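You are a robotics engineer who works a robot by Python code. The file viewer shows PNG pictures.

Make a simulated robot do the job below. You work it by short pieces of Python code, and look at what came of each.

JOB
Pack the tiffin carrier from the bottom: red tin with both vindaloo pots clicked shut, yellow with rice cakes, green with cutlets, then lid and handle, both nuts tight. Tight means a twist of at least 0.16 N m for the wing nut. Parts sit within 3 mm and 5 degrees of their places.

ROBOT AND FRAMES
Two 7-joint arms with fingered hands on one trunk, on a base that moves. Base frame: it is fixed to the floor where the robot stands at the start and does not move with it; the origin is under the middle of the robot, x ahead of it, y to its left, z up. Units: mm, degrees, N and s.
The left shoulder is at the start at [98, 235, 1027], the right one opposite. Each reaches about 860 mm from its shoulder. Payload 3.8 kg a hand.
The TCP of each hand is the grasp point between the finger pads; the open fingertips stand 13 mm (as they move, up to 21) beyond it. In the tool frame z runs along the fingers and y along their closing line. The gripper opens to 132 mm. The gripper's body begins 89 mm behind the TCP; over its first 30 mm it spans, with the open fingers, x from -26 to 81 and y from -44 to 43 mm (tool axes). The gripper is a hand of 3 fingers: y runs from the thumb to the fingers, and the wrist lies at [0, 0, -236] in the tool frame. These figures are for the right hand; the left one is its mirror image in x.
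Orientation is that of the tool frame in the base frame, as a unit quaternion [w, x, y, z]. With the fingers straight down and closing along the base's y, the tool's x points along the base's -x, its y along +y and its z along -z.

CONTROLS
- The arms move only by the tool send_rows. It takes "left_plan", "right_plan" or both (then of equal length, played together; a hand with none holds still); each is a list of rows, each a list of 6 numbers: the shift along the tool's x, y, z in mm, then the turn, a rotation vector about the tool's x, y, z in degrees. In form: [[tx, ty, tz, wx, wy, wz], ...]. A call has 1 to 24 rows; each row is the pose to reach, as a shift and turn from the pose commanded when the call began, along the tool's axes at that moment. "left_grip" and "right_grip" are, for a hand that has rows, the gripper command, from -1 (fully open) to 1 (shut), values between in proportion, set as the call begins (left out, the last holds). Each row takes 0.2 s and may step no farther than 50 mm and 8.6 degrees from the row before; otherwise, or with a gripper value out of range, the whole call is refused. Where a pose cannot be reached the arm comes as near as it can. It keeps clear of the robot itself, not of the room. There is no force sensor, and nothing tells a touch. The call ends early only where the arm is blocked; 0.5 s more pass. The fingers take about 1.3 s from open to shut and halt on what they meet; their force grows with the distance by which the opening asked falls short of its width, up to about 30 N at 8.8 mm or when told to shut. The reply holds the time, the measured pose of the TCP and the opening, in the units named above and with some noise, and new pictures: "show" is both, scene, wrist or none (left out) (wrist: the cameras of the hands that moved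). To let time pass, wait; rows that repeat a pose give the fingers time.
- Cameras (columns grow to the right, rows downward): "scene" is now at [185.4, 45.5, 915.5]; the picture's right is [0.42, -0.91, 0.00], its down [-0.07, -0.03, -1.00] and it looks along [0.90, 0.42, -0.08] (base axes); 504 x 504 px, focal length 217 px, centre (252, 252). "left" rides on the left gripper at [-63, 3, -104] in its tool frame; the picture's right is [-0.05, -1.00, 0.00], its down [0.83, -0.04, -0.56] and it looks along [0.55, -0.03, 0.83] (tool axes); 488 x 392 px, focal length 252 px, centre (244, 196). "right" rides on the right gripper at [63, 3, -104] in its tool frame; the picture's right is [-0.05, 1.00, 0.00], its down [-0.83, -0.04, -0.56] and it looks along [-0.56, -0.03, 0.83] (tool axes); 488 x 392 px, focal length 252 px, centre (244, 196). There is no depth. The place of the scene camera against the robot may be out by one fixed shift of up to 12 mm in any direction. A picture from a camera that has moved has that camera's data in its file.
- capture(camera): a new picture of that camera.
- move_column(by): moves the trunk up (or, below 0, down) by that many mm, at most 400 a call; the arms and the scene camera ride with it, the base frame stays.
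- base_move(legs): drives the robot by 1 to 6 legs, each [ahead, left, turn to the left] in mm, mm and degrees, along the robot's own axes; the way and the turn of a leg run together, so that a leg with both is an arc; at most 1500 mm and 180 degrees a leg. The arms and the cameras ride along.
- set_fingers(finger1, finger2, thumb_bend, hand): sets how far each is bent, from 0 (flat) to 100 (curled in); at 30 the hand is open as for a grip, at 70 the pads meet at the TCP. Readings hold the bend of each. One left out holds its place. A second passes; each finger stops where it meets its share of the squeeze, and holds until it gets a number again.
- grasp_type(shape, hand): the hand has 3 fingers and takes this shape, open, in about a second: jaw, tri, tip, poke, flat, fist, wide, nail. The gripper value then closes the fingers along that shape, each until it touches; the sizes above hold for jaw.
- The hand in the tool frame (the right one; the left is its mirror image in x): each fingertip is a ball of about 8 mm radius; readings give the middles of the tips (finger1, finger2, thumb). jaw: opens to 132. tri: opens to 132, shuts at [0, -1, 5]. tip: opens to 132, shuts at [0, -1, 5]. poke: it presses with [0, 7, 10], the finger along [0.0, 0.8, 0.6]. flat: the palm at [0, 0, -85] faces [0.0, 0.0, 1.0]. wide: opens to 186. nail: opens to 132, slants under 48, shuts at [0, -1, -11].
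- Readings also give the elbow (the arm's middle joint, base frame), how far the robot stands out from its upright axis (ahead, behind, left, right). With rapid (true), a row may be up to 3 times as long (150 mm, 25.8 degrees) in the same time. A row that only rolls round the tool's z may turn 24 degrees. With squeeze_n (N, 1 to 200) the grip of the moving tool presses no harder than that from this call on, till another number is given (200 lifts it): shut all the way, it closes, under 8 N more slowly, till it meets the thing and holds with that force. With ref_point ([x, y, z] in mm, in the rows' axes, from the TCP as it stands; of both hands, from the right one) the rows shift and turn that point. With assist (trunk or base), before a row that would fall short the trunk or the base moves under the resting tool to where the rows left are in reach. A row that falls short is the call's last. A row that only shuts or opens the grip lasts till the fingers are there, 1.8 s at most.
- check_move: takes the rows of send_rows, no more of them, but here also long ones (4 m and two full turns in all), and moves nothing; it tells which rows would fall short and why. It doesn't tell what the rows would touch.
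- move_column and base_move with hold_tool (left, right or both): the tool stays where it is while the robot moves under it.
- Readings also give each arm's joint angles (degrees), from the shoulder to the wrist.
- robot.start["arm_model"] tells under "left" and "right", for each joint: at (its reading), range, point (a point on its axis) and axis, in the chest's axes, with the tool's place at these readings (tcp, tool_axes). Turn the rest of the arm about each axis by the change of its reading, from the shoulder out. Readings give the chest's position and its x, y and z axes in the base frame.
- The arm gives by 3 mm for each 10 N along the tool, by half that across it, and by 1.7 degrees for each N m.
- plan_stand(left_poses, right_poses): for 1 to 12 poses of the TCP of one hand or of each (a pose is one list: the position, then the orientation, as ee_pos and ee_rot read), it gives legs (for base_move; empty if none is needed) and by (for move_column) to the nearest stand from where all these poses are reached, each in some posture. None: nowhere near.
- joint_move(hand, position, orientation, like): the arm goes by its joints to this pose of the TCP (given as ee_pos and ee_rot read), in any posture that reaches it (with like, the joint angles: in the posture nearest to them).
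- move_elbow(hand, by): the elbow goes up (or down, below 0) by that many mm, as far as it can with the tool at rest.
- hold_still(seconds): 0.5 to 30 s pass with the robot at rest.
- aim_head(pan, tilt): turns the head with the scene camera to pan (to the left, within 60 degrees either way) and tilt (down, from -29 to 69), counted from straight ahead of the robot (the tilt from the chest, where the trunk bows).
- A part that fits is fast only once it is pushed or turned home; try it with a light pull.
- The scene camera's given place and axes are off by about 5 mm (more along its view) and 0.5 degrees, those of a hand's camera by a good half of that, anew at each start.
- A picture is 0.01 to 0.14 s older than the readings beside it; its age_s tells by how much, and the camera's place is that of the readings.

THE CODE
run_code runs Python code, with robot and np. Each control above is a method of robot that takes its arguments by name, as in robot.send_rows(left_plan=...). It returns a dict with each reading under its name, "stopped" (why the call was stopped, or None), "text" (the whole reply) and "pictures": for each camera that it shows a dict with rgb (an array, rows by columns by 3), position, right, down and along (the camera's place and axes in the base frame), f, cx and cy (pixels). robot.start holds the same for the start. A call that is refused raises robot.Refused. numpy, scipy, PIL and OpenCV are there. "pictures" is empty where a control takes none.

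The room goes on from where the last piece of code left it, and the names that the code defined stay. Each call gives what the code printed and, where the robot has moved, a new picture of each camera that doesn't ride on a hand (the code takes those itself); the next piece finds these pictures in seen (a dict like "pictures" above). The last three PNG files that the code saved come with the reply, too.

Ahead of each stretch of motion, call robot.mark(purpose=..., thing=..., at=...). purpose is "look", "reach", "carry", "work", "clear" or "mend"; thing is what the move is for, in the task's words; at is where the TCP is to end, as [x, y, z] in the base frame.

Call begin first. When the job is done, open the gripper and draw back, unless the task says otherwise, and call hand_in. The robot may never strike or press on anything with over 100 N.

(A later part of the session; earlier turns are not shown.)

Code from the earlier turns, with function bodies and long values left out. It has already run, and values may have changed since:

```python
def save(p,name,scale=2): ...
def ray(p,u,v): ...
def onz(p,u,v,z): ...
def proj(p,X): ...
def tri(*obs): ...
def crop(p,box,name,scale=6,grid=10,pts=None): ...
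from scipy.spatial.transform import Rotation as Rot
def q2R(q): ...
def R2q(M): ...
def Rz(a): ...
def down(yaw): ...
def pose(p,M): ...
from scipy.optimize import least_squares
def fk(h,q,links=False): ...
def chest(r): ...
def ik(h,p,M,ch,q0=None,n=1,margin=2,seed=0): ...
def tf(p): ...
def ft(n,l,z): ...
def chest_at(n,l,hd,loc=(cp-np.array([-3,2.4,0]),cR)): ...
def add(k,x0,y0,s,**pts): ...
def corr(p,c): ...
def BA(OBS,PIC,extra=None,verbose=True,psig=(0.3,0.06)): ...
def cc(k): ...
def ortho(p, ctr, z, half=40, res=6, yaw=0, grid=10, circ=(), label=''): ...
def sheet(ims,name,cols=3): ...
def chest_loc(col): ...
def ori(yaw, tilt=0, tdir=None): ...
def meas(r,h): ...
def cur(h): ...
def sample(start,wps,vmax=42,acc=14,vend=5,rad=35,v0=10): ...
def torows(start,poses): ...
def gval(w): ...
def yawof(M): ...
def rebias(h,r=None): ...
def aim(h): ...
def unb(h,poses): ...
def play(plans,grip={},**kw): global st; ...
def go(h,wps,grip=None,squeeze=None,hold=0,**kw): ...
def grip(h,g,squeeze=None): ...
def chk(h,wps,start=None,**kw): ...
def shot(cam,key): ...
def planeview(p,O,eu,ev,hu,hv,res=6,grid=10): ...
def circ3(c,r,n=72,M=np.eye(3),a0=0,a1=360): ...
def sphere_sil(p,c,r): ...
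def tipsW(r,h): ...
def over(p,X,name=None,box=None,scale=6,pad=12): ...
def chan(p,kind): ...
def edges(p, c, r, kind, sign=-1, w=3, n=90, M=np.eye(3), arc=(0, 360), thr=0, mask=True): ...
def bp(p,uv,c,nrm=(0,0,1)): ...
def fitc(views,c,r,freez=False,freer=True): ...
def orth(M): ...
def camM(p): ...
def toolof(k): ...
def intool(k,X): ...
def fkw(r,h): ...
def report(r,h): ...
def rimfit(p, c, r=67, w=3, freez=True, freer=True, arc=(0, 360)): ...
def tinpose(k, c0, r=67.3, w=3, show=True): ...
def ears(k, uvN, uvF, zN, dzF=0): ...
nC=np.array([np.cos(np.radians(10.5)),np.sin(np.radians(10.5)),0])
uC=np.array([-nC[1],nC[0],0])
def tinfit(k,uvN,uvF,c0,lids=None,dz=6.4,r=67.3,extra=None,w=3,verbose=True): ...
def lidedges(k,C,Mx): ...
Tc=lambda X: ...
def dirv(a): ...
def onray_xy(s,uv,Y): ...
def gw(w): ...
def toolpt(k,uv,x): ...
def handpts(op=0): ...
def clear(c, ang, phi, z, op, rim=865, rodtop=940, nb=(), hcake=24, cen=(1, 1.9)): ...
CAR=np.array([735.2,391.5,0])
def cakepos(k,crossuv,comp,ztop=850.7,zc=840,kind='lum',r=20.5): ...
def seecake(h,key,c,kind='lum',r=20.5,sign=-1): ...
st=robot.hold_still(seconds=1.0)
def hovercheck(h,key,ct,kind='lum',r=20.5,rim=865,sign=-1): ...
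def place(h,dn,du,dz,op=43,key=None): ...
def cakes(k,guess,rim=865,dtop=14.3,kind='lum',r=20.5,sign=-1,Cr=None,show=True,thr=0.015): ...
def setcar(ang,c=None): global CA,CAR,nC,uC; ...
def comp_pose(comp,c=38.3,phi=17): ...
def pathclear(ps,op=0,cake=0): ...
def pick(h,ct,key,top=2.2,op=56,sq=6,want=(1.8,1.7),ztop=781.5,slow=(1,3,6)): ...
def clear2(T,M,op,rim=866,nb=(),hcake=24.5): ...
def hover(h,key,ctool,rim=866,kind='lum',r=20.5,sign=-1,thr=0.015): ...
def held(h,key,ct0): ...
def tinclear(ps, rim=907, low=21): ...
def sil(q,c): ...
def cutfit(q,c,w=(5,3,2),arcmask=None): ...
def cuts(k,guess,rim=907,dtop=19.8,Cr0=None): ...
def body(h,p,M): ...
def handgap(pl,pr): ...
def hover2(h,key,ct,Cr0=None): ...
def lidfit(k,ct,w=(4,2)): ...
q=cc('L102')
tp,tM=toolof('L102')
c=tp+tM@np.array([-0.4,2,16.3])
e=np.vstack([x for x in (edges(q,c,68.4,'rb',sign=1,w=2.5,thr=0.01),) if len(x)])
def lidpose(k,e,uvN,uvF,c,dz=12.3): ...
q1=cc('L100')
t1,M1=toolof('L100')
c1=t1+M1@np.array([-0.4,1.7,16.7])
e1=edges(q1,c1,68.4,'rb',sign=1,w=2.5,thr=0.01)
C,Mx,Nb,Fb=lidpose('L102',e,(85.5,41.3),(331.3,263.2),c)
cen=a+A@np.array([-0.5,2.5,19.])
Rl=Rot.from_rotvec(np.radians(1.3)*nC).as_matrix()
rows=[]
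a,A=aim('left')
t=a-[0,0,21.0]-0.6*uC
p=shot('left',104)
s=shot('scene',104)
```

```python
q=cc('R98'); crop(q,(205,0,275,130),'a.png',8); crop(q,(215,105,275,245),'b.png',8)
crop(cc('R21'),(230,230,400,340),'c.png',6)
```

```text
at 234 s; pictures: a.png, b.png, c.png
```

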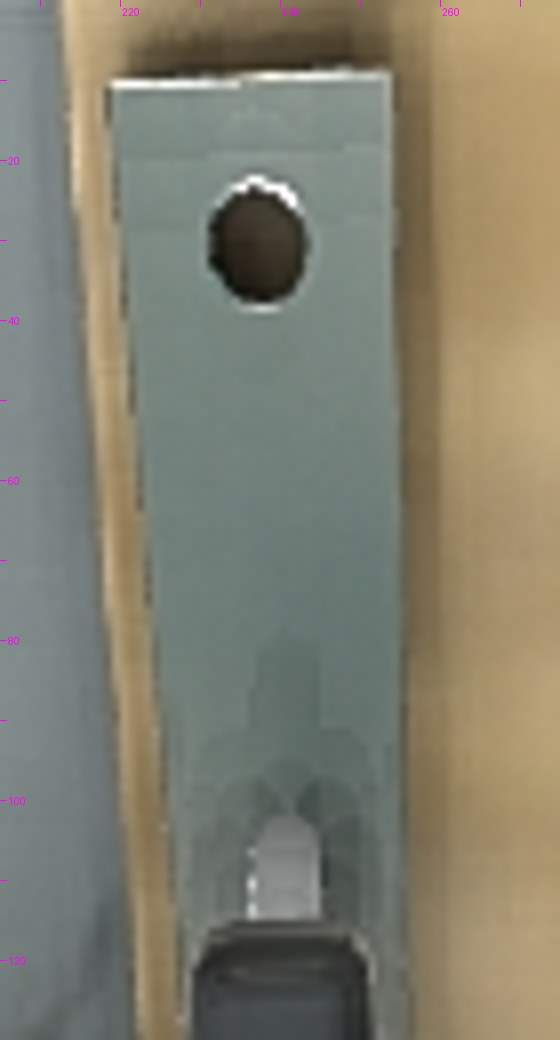

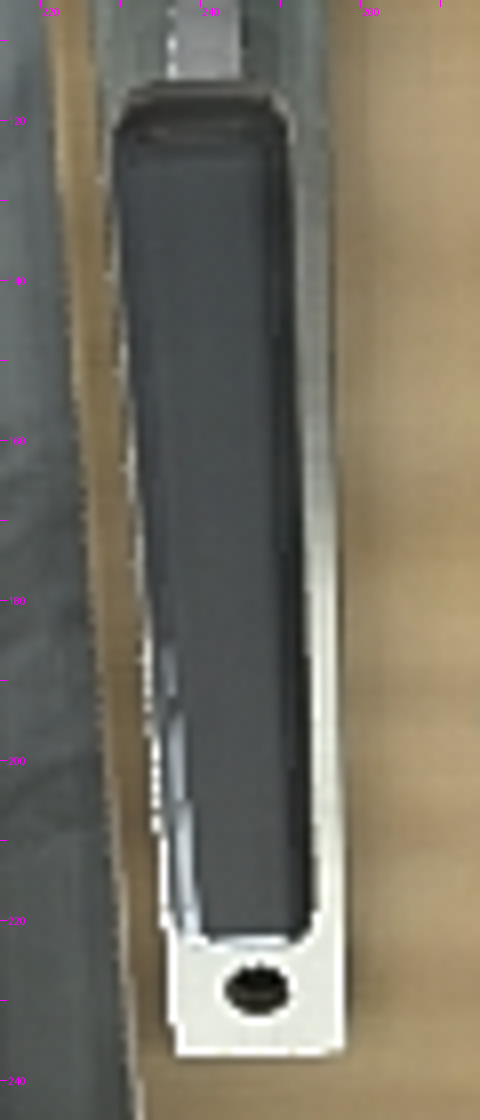

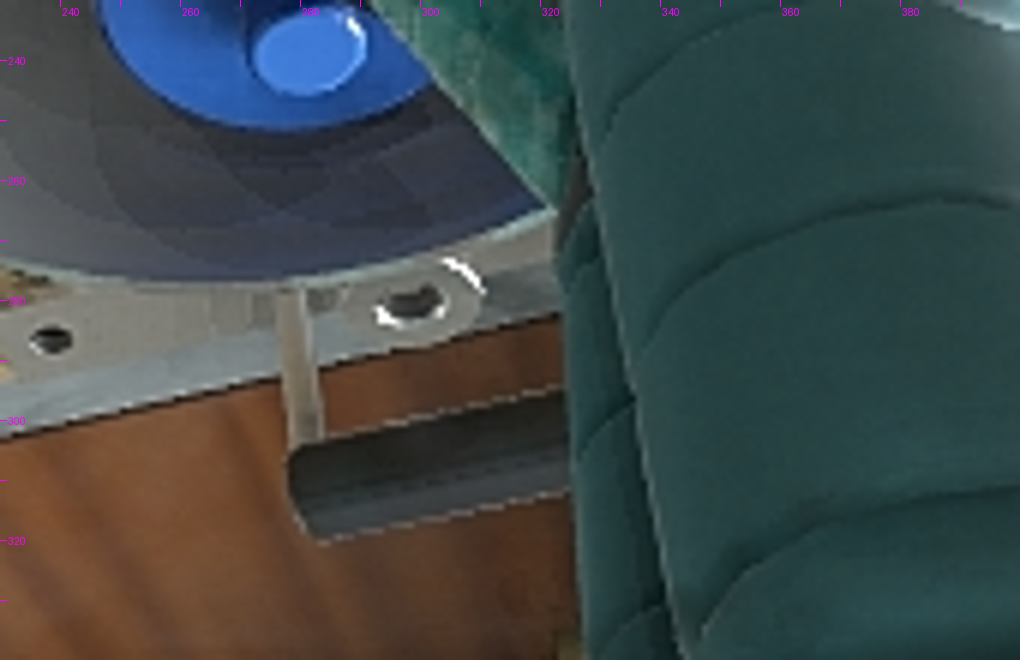

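```python
N,F=ears('R98',(237.2,30.3),(247.0,228.6),88)
q=cc('R98'); cH=(N+F)/2; e1=(F-N)/164; e2=np.cross([0,0,1],e1)
def hf(X): d=X-cH; return np.array([d@e1,d@e2,d[2]]).round(1)
print('bar corners',[hf(onz(q,*uv,N[2])) for uv in ((218.8,10.3),(254,9),(237,236.7),(257.8,236.3))])
print('hole r',hf(onz(q,231,30.5,N[2])),hf(onz(q,243.3,30.3,N[2])),hf(onz(q,237,22.3,N[2])),hf(onz(q,237.5,38.3,N[2])))
print('post base',hf(onz(q,240.5,101.5,N[2])),hf(onz(q,236,108,N[2])),hf(onz(q,245,108,N[2])))
for h in (40,45,50,55): print(h,[hf(onz(q,*uv,N[2]+h)) for uv in ((240,122.5),(245.3,222.2),(229,124),(251.5,124))], hf(onz(q,240,115.8,N[2]+h-12)))
# side view R21: plane through the bar
q=cc('R21'); hole=onz(q,238.5,286.3,N[2]); print(hf(hole))
def onplane(q,uv,off):
    o,d=ray(q,*uv); t_=(off-(o-cH)@e2)/(d@e2); return o+t_*d
o2=hf(hole)[1]
for uv,off in (((283,320.3),-7),((280.5,314.5),7),((278,305.5),7),((281.5,302),0)): print(uv,hf(onplane(q,uv,o2+off)))
```

```text
R98 N [61.69  0.48 87.32] F [-102.29   -0.94   85.64] dir -156.62 rel yaw -180.50 [ 706.7 -140.9  763.3] [857.2 -75.8 763.3]
bar corners [array([-92.7, -10.6,   0. ]), array([-92.4,  10.9,   0. ]), array([ 92.3, -10.5,   0. ]), array([92.6, 10.5,  0. ])]
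hole r [-82.1  -3.9   0. ] [-81.8   3.9   0. ] [-86.2   0.1   0. ] [-77.7  -0.1   0. ]
post base [-38.7  -0.2   0. ] [-34.3  -3.7   0. ] [-34.    2.9   0. ]
40 [array([-35.5,  -0.1,  40. ]), array([41.4, -0.1, 40. ]), array([-34.9,  -6.8,  40. ]), array([-34.3,   6.8,  40. ])] [-36.2  -0.2  28. ]
45 [array([-37. ,   0.1,  45. ]), array([37.3,  0.1, 45. ]), array([-36.4,  -6.4,  45. ]), array([-35.9,   6.7,  45. ])] [-37.6  -0.1  33. ]
50 [array([-38.6,   0.2,  50. ]), array([33.2,  0.2, 50. ]), array([-38.,  -6.,  50.]), array([-37.4,   6.6,  50. ])] [-39.    0.1  38. ]
55 [array([-40.1,   0.4,  55. ]), array([29.2,  0.4, 55. ]), array([-39.5,  -5.6,  55. ]), array([-39. ,   6.6,  55. ])] [-40.3   0.2  43. ]
[-78.9   3.7   0. ]
(283, 320.3) [-35.   -3.3  44.3]
(280.5, 314.5) [-33.6  10.7  46.7]
(278, 305.5) [-34.9  10.7  37.5]
(281.5, 302) [-32.7   3.7  30.1]
at 234 s; pictures: none, as the robot has not moved
```

```python
a,A=aim('left'); play({'left':[(a-[0,0,1.2],A)]})
n1=np.array([519,332.5,0.]); Mn=down(45)
robot.mark(purpose='clear',thing='lid',at=[float(a[0]),float(a[1]),950.])
grip('left',gw(34))
s=shot('scene',105); crop(s,(185,0,335,100),'b.png',8)
a,A=aim('left')
wps=[(a+[0,0,26],A,14),(CAR-125*nC+[0,0,945],Mn,40),(n1+[0,0,850],Mn,30),(n1+[0,0,800],Mn)]
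ps=sample((a,A),wps,v0=6,acc=12,vend=4)
print(len(ps),pathclear([(a,A)]+ps,0),tinclear(ps,rim=911,low=18)); chk('left',wps)
```

```text
left t 235.1 p [738.6 381.2 926.6] yaw 49.7 dev [ 0.5 -1.2  0.4] fkdev [ 0.9 -1.3 -0.6] [-0.1  0.  -0. ] w 20.0 bend [63.0, 64.0, 65.0] tips [[-11.4, 20.4, 6.1], [11.9, 17.8, 4.0], [-0.3, -16.9, 3.7]] q [125, 23, -70, 43, -90, 100, -18] chest [204.2, 142.1, 1061.7]
left t 236.6 p [738.4 381.3 926.6] yaw 49.7 dev [ 0.3 -1.1  0.4] fkdev [ 0.6 -1.6  0.2] [-0.1  0.  -0. ] w 36.9 bend [59.0, 60.0, 58.0] tips [[-11.8, 26.5, 5.2], [12.2, 25.0, 4.8], [0.5, -28.6, 4.4]] q [125, 23, -70, 43, -90, 100, -18] chest [204.0, 142.1, 1061.7]
13 35.7 14.5
12 rows; max err 0.0 end q [104.  46. -71. 117. -95.  91.  23.] min [104.  23. -71.  43. -95.  91. -18.] max [126.  48. -64. 117. -84. 103.  23.]
every row is in reach
left fingertips at the last pose, as now bent (base frame): [[509.0, 359.0, 794.0], [493.0, 341.0, 794.0], [540.0, 311.0, 795.0]]
at 237 s; pictures: scene, b.png
```

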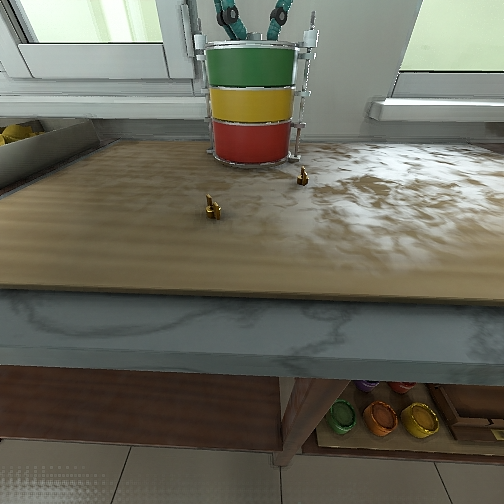

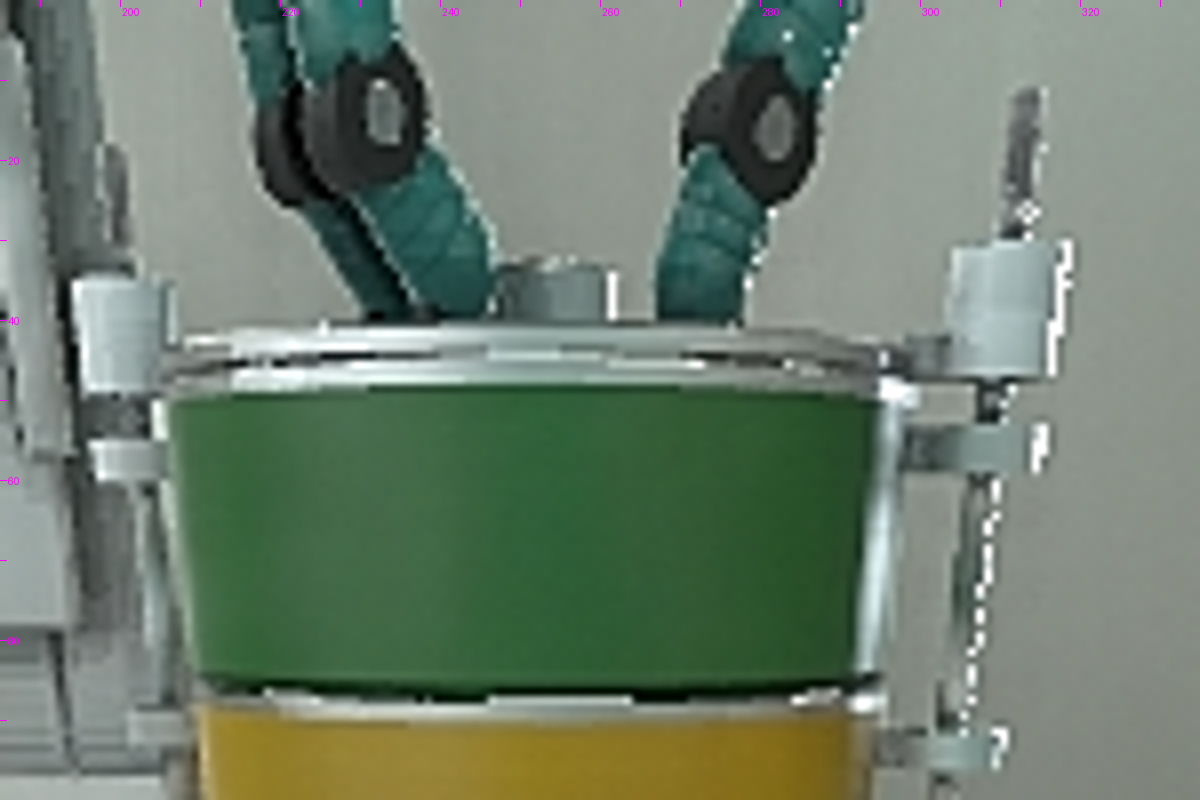

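```python
robot.mark(purpose='reach',thing='wing nut',at=[519.,332.5,776.])
play({'left':ps})
p=shot('left',106); save(p,'a.png',2); crop(p,(195,105,295,205),'b.png',10)
s=shot('scene',106); crop(s,(195,185,235,228),'c.png',20)
```

```text
left t 239.5 p [519.5 332.1 798.5] yaw 45.2 dev [ 0.5 -0.4 -1.5] fkdev [ 0.8 -0.4 -0.2] [0.1 0.1 0.2] w 33.4 bend [60.0, 60.0, 60.0] tips [[-11.8, 24.8, 4.2], [11.7, 25.3, 5.4], [0.0, -26.2, 3.5]] q [103, 46, -72, 116, -96, 91, 23] chest [204.0, 142.4, 1066.9]
at 240 s; pictures: scene, a.png, b.png, c.png
```

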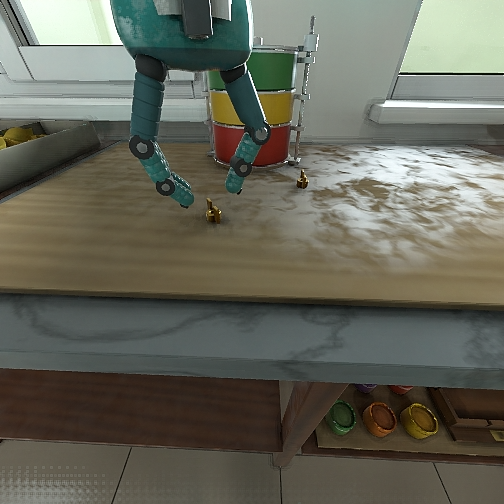

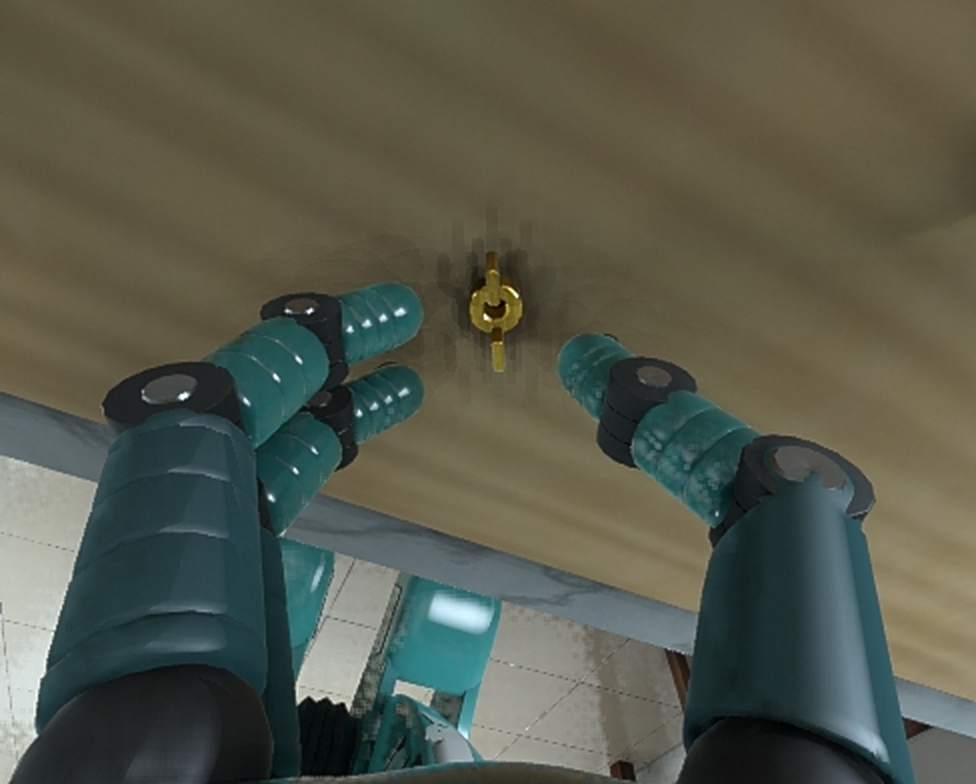

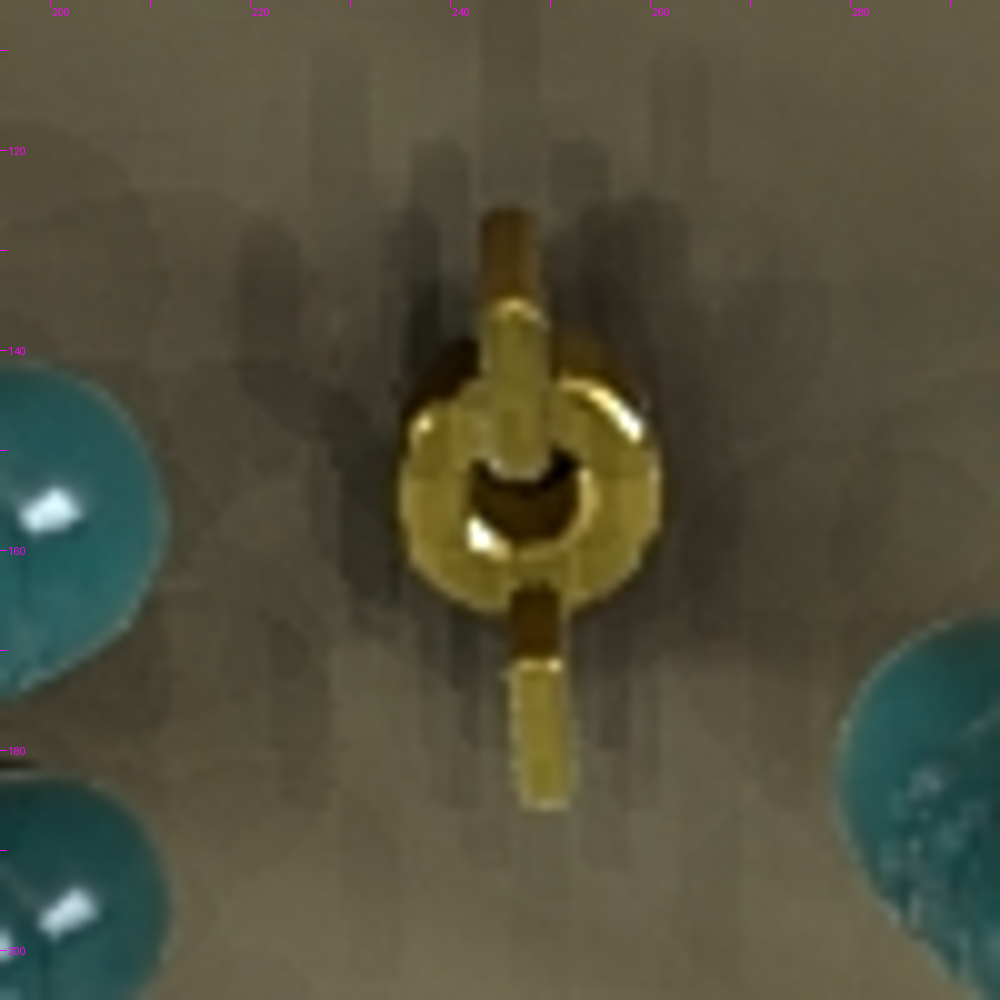

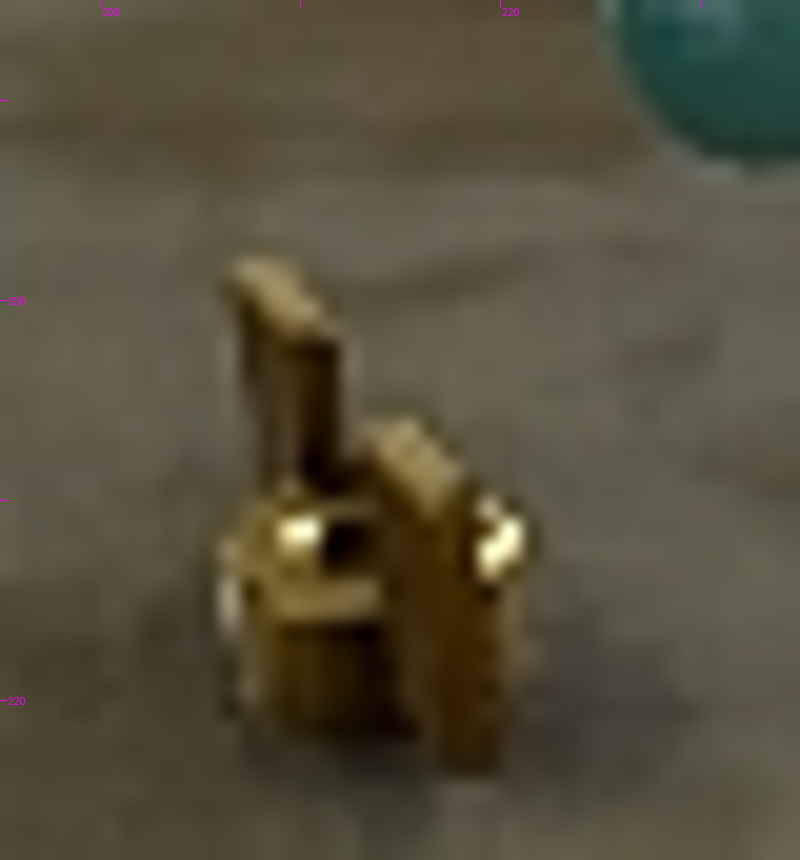

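```python
q=cc('L106'); s=cc('S106'); tp,tM=toolof('L106'); print(tp,st['left_ee_pos'])
ex=-tM[:,0]
for zh in (765,766,767,768):
    H=onz(q,248,154.4,zh); print('hub',H.round(1),'r',np.linalg.norm(onz(q,234.8,154.6,zh)-H).round(2),np.linalg.norm(onz(q,261.2,153.8,zh)-H).round(2),'bore',np.linalg.norm(onz(q,241.5,154.6,zh)-onz(q,254.5,154.2,zh)).round(2))
H=onz(q,248,154.4,766.5)
for z in (772,774,776,778,780):
    P=[onz(q,*uv,z) for uv in ((246.2,135),(247.1,152.7),(248.6,171),(249.4,185.7))]
    print(z,[round(float((x-H)@ex),1) for x in P],'dir',np.degrees(np.arctan2(*(P[0]-P[3])[[1,0]])).round(1),'thick',np.linalg.norm(onz(q,243.2,142,z)-onz(q,249.9,142,z)).round(1))
for z in (758,760,762): print('wing bottom',z,((onz(q,245.8,125.8,z)-H)@ex).round(1))
print('scene heights',[onray_xy(s,uv,Y).round(1) for uv,Y in (((208,198.3),H+17*ex),((217,210),H-17*ex),((218.5,223.6),H-17*ex),((212,215.8),H-8*dirv(36)),((212,221.8),H-8*dirv(36)))])
```

```text
[518.65118081 333.8638477  800.48672209] [519.5, 332.1, 798.5]
hub [521.1 332.5 765. ] r 7.96 7.95 bore 7.84
hub [521.4 332.8 766. ] r 7.91 7.9 bore 7.78
hub [521.7 333.2 767. ] r 7.85 7.84 bore 7.73
hub [522.  333.5 768. ] r 7.79 7.78 bore 7.67
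772 [13.9, 3.5, -8.2, -18.4] dir 51.9 thick 3.7
774 [14.7, 4.4, -7.1, -17.2] dir 51.9 thick 3.7
776 [15.4, 5.3, -6.1, -16.0] dir 51.9 thick 3.6
778 [16.2, 6.2, -5.0, -14.8] dir 51.9 thick 3.6
780 [16.9, 7.1, -3.9, -13.5] dir 51.9 thick 3.5
wing bottom 758 14.4
wing bottom 760 15.1
wing bottom 762 15.7
scene heights [array([531.9, 347.1, 773.6]), array([509.6, 320.8, 775.9]), array([509.6, 320.9, 759.4]), array([513.2, 330.8, 764.7]), array([512.7, 331.5, 757.1])]
at 240 s; pictures: none, as the robot has not moved
```

```python
p=shot('right',107); crop(p,(205,0,275,245),'b.png',4)
a,A=aim('right'); A2=Rz(-0.4)@A if np.shape(Rz(0))==(3,3) else A
t=a+A@np.array([-2.2,0.2,0]); t[2]=a[2]-42.5
robot.mark(purpose='reach',thing='handle',at=[float(x) for x in t])
go('right',[(np.r_[t[:2],a[2]-15],A2),(t,A2)],vmax=14,v0=6,acc=6,vend=3,rad=6)
p=shot('right',108); save(p,'a.png',2)
```

```text
right t 241.0 p [ 764.5 -113.6  808.9] yaw 23.4 dev [-0.   1.5  1.4] fkdev [ 1.5 -0.6  2.1] [-0.2  0.3  0.1] w 35.9 bend [59.0, 59.0, 59.0] tips [[12.6, 26.4, 5.9], [-12.4, 26.5, 4.4], [0.2, -27.2, 3.6]] q [87, 105, -74, 104, 101, -72, -68] chest [204.0, 142.4, 1066.9]
at 241 s; pictures: scene, b.png, a.png
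```

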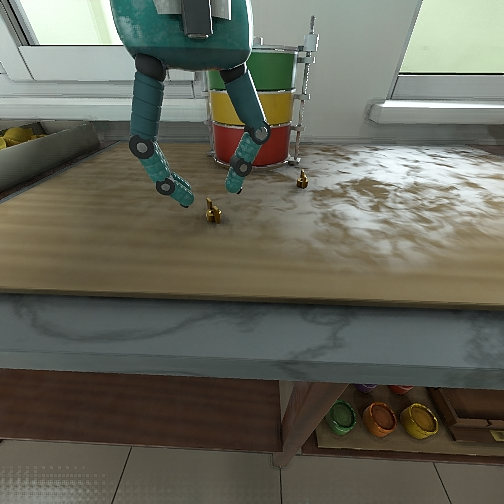

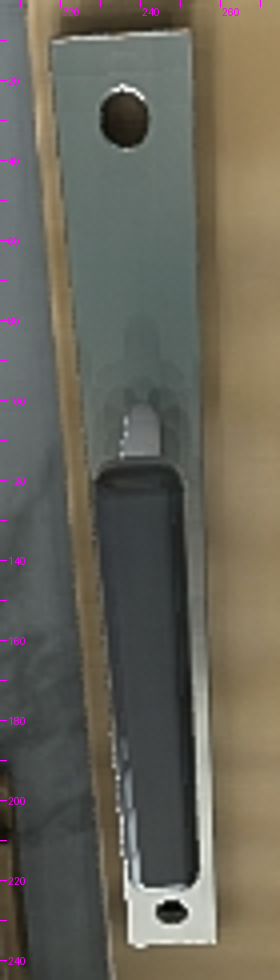

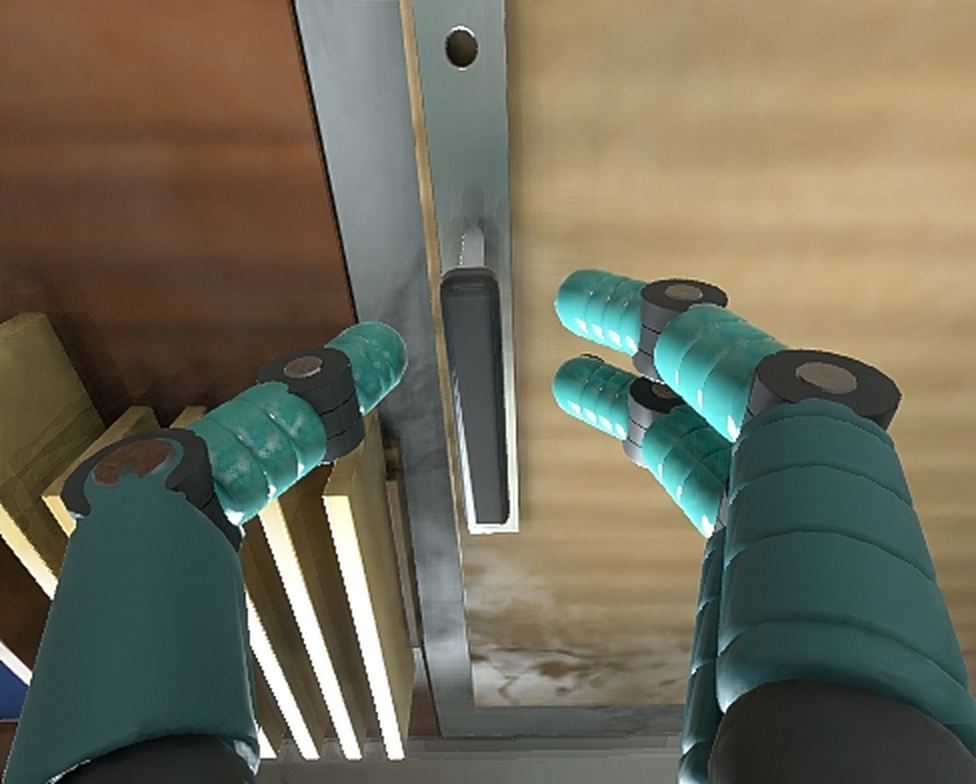

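```python
q=cc('R108'); crop(q,(200,0,270,60),'b.png',12); crop(q,(220,240,275,275),'c.png',14)
def barfit(k,uvN,uvL,uvR,z0):
    q=cc(k); tp,tM=toolof(k)
    z=tp[2]-z0
    for i in range(5):
        a=onz(q,*uvN,z); b=(onz(q,*uvL,z)+onz(q,*uvR,z))/2
        z=q['position'][2]-(q['position'][2]-z)*174.5/np.linalg.norm(a-b)
    d=b-a; print(k,'N',intool(k,a).round(2),'end',intool(k,b).round(2),'dir %.2f'%np.degrees(np.arctan2(d[1],d[0])),'yaw %.2f'%yawof(tM),a.round(1)); return a,b
_=barfit('R108',(230.7,24),(235,266.3),(259,265.7),45)
```

```text
R108 N [64.7  -1.51 46.44] end [-109.8    -1.61   45.1 ] dir 23.41 yaw 23.44 [ 705.7 -140.9  763.5]
at 241 s; pictures: b.png, c.png
```

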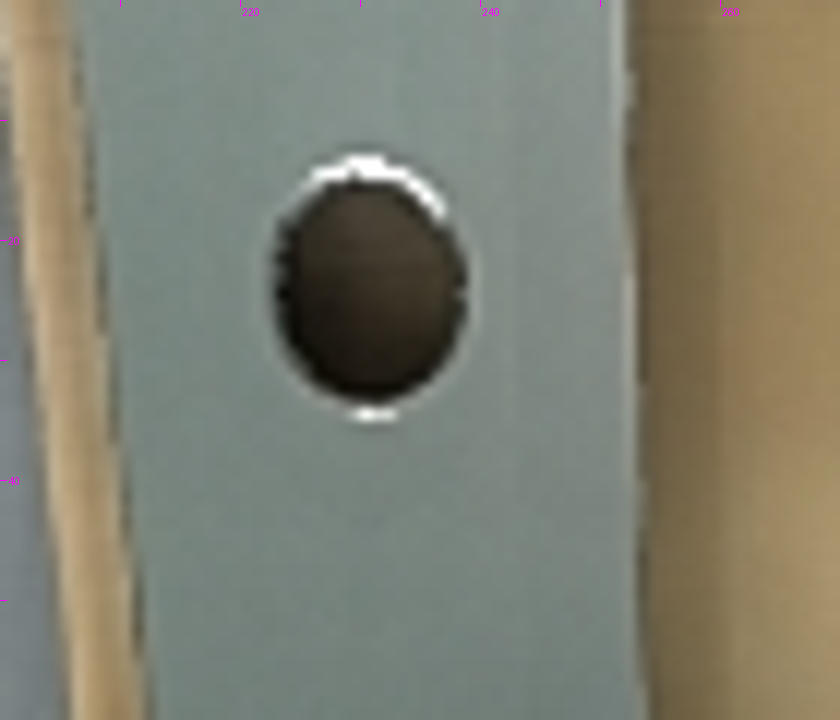

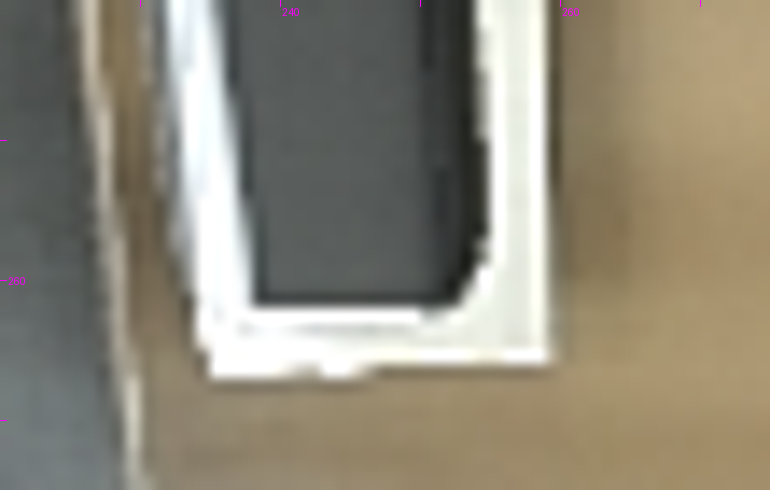

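```python
a,A=aim('right'); play({'right':[(a+A@np.array([0,-0.8,2.6]),A)]})
grip('right',1,squeeze=20)
p=shot('right',109); save(p,'a.png',2); crop(p,(200,0,270,60),'b.png',12); crop(p,(220,240,275,280),'c.png',14)
```

```text
right t 241.5 p [ 766.5 -117.3  806.6] yaw 23.4 dev [ 1.6 -1.5  1.7] fkdev [ 2.1 -0.9  2.4] [-0.2  0.3  0.1] w 35.9 bend [59.0, 59.0, 59.0] tips [[12.6, 26.4, 5.9], [-12.4, 26.5, 4.4], [0.2, -27.2, 3.6]] q [87, 105, -74, 104, 101, -71, -69] chest [204.0, 142.4, 1066.9]
right t 243.0 p [ 766.5 -117.2  806.7] yaw 23.4 dev [ 1.6 -1.4  1.8] fkdev [ 2.2 -1.6  2.7] [-0.2  0.3  0.1] w 10.0 bend [66.0, 66.0, 68.0] tips [[12.0, 14.1, 4.9], [-12.1, 14.5, 5.6], [-0.4, -13.4, 4.3]] q [87, 105, -74, 104, 101, -71, -68] chest [204.0, 142.5, 1066.8]
at 243 s; pictures: scene, a.png, b.png, c.png
```

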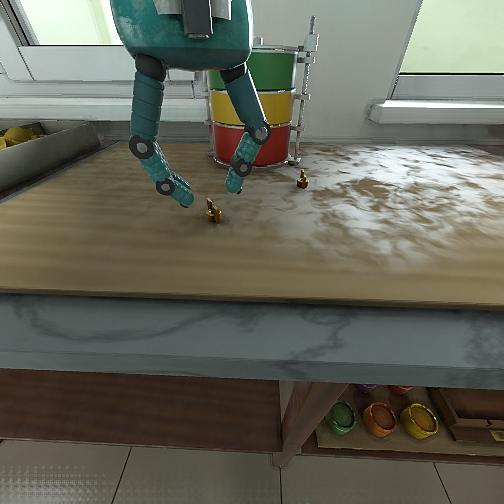

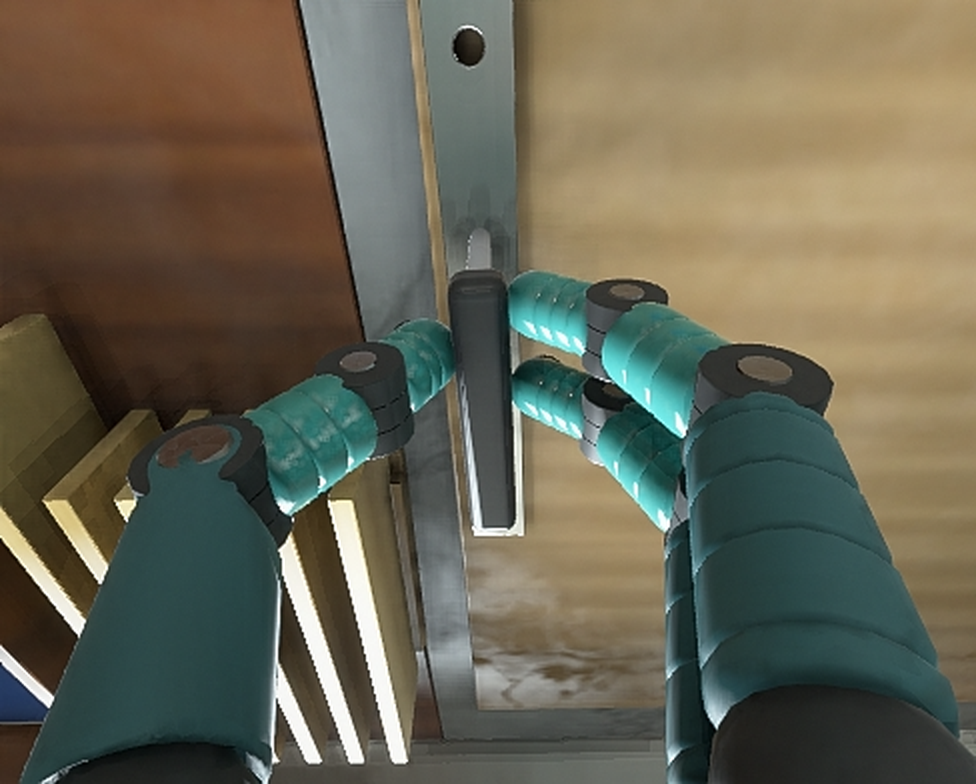

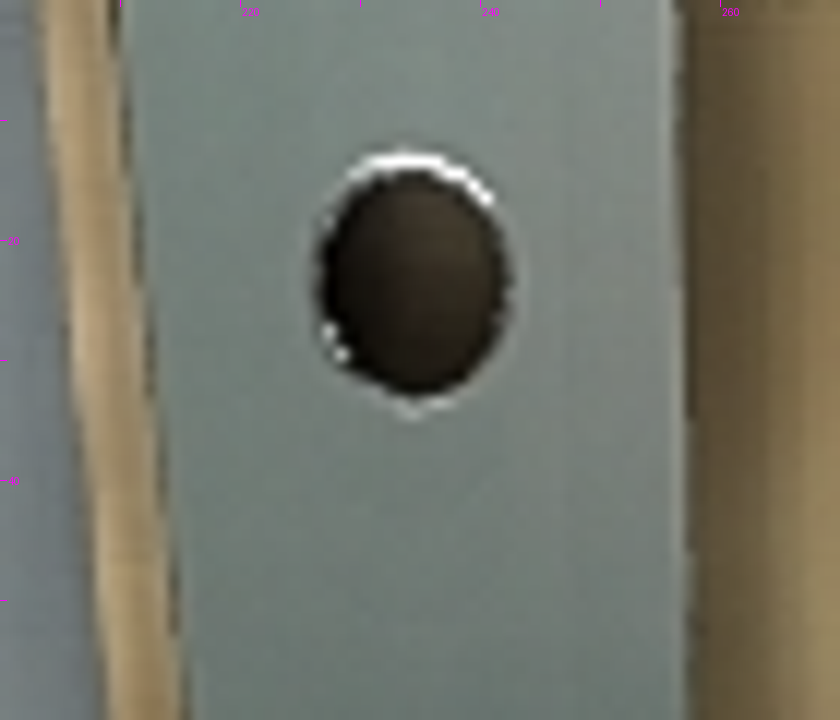

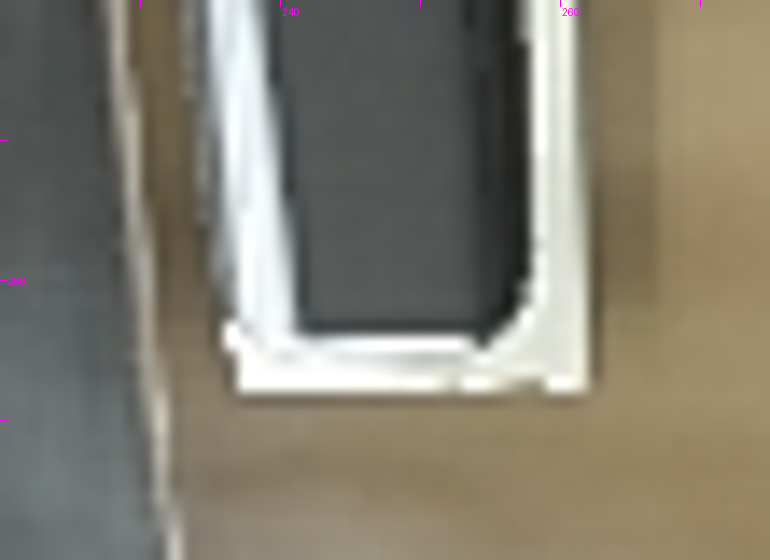

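```python
s=shot('scene',109); tp=np.array(st['left_ee_pos']); tM=aim('left')[1]
tips=np.array(st['left_fingertips']); print(tips)
P=[]
for tpt in tips:
    c=tp+tM@tpt; v=c-s['position']; v/=np.linalg.norm(v); e_1=np.cross(v,[0,0,1]); e_1/=np.linalg.norm(e_1); e_2=np.cross(v,e_1)
    P.append(np.array([c]+[c+8*(np.cos(t_)*e_1+np.sin(t_)*e_2) for t_ in np.linspace(0,6.28,24)]))
over(s,P,'a.png',box=(150,155,260,228),scale=11)
crop(s,(150,165,205,215),'b.png',20); crop(s,(215,155,260,200),'c.png',20)
```

```text
[[-11.8  24.8   4.2]
 [ 11.7  25.3   5.4]
 [  0.  -26.2   3.5]]
at 243 s; pictures: a.png, b.png, c.png
```

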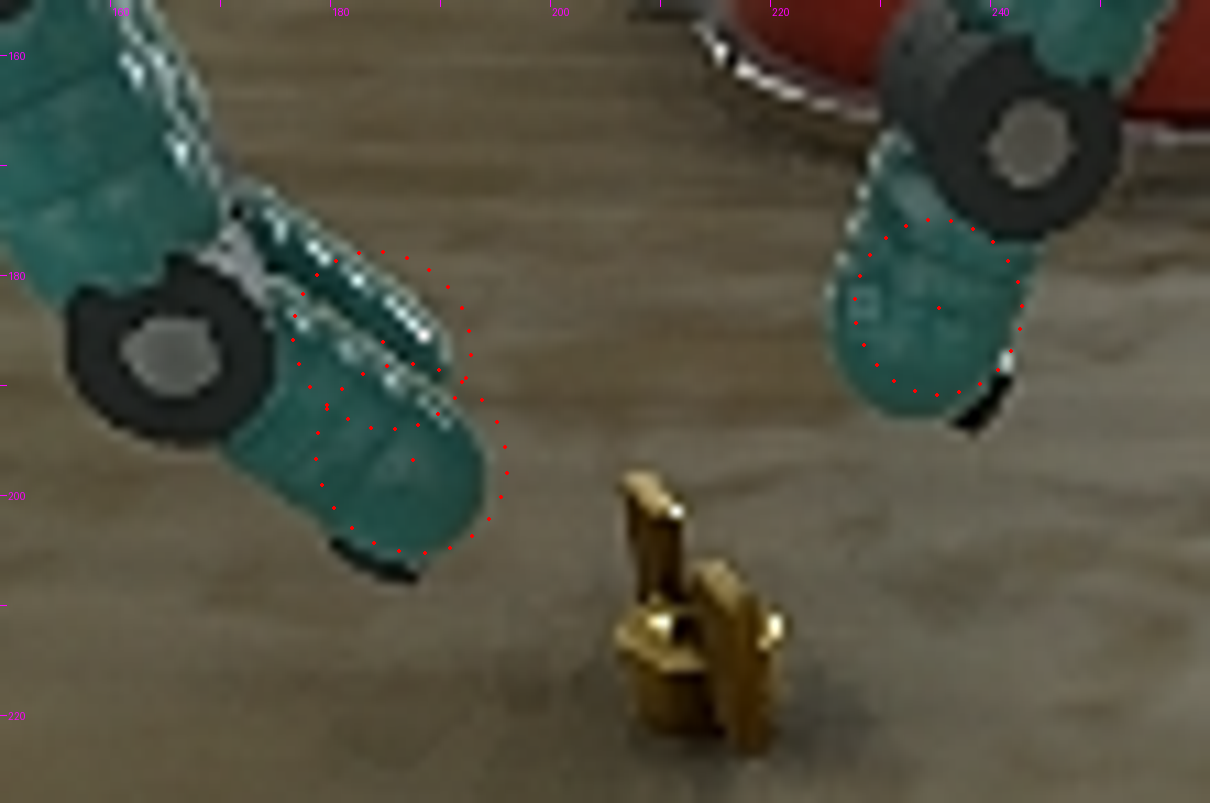

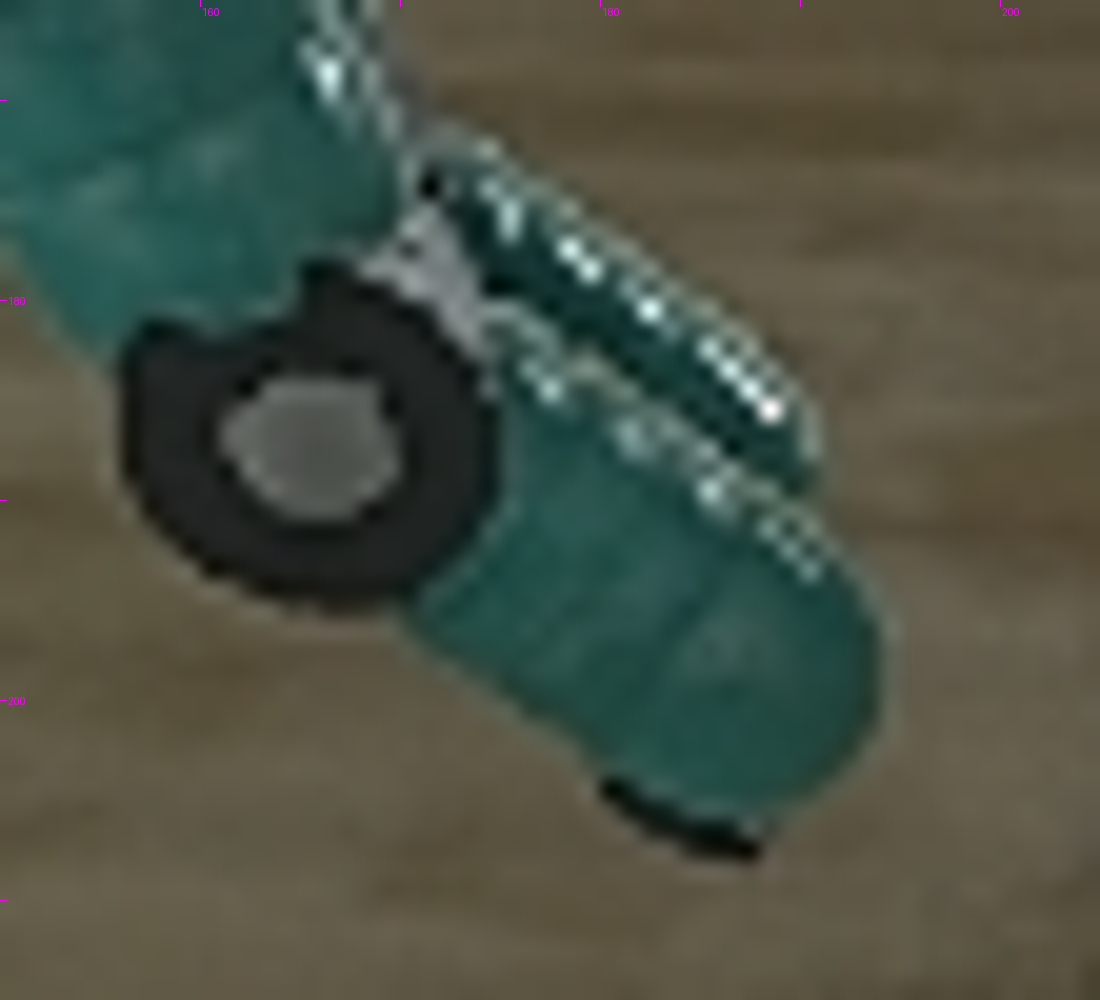

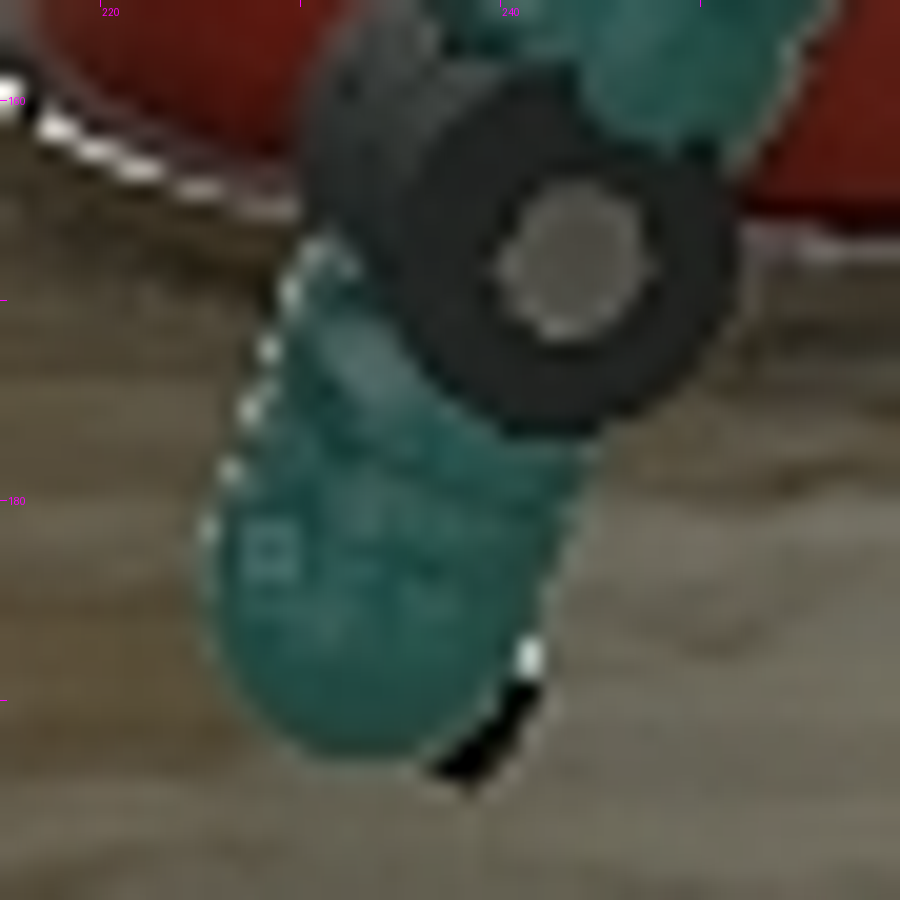

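```python
q=shot('left',110); tp,tM=toolof('L110'); crop(q,(215,115,285,195),'b.png',10)
def goldmask(q):
    I=np.asarray(q['rgb']).astype(float); return (I[...,0]+I[...,1]-2*I[...,2])/(I.sum(2)+20)
d0=np.abs(np.asarray(q['rgb']).astype(float)-np.asarray(cc('L106')['rgb']))[120:190,225:270].mean(); print('change',d0,tp)
H=onz(q,248,154.4,766.8); print(intool('L110',H))
```

```text
change 5.4474074074074075 [518.73787147 333.94031917 800.76172208]
[-1.41012624 -2.79883284 33.95128919]
at 243 s; pictures: b.png
```

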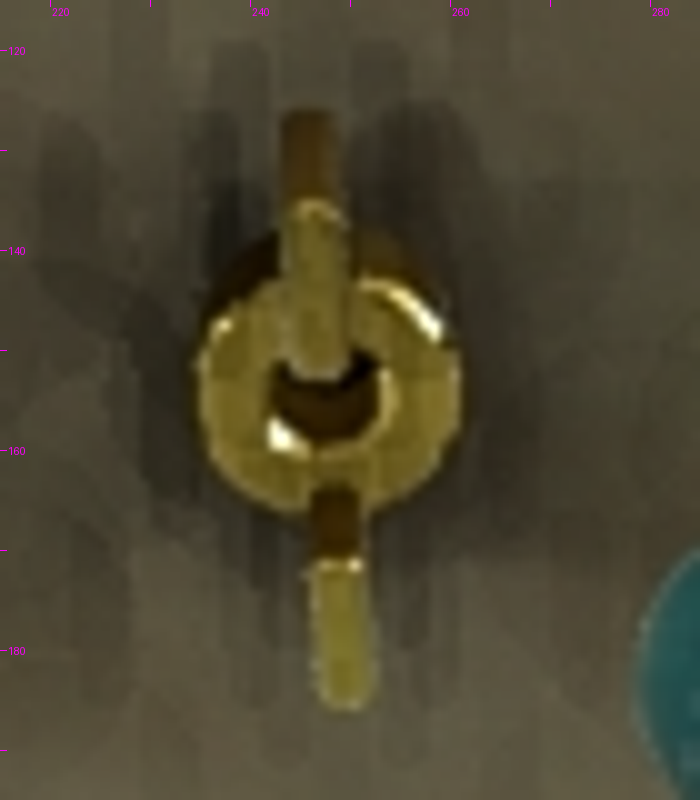

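```python
a,A=aim('left'); Hc=a+A@np.array([-1.4,-2.8,0]); A2=down(yawof(A)+6.6); t=Hc-A2@np.array([0,2.3,0]); t[2]=a[2]-25.6
robot.mark(purpose='reach',thing='wing nut',at=[float(x) for x in t])
go('left',[(np.r_[t[:2],a[2]-10],A2),(t,A2)],vmax=14,v0=8,acc=6,vend=2.5,rad=5)
q=shot('left',111); crop(q,(195,115,300,225),'a.png',9)
s=shot('scene',111); crop(s,(160,175,255,235),'b.png',12)
```

```text
left t 244.7 p [523.6 330.  772.1] yaw 51.6 dev [-0.2 -0.1 -2.3] fkdev [ 0.1 -0.5 -1.8] [ 0.2  0.2 -0. ] w 33.4 bend [60.0, 60.0, 60.0] tips [[-11.8, 24.8, 4.2], [11.7, 25.3, 5.4], [0.0, -26.2, 3.5]] q [103, 45, -74, 115, -98, 88, 29] chest [204.1, 142.3, 1061.4]
at 245 s; pictures: scene, a.png, b.png
```

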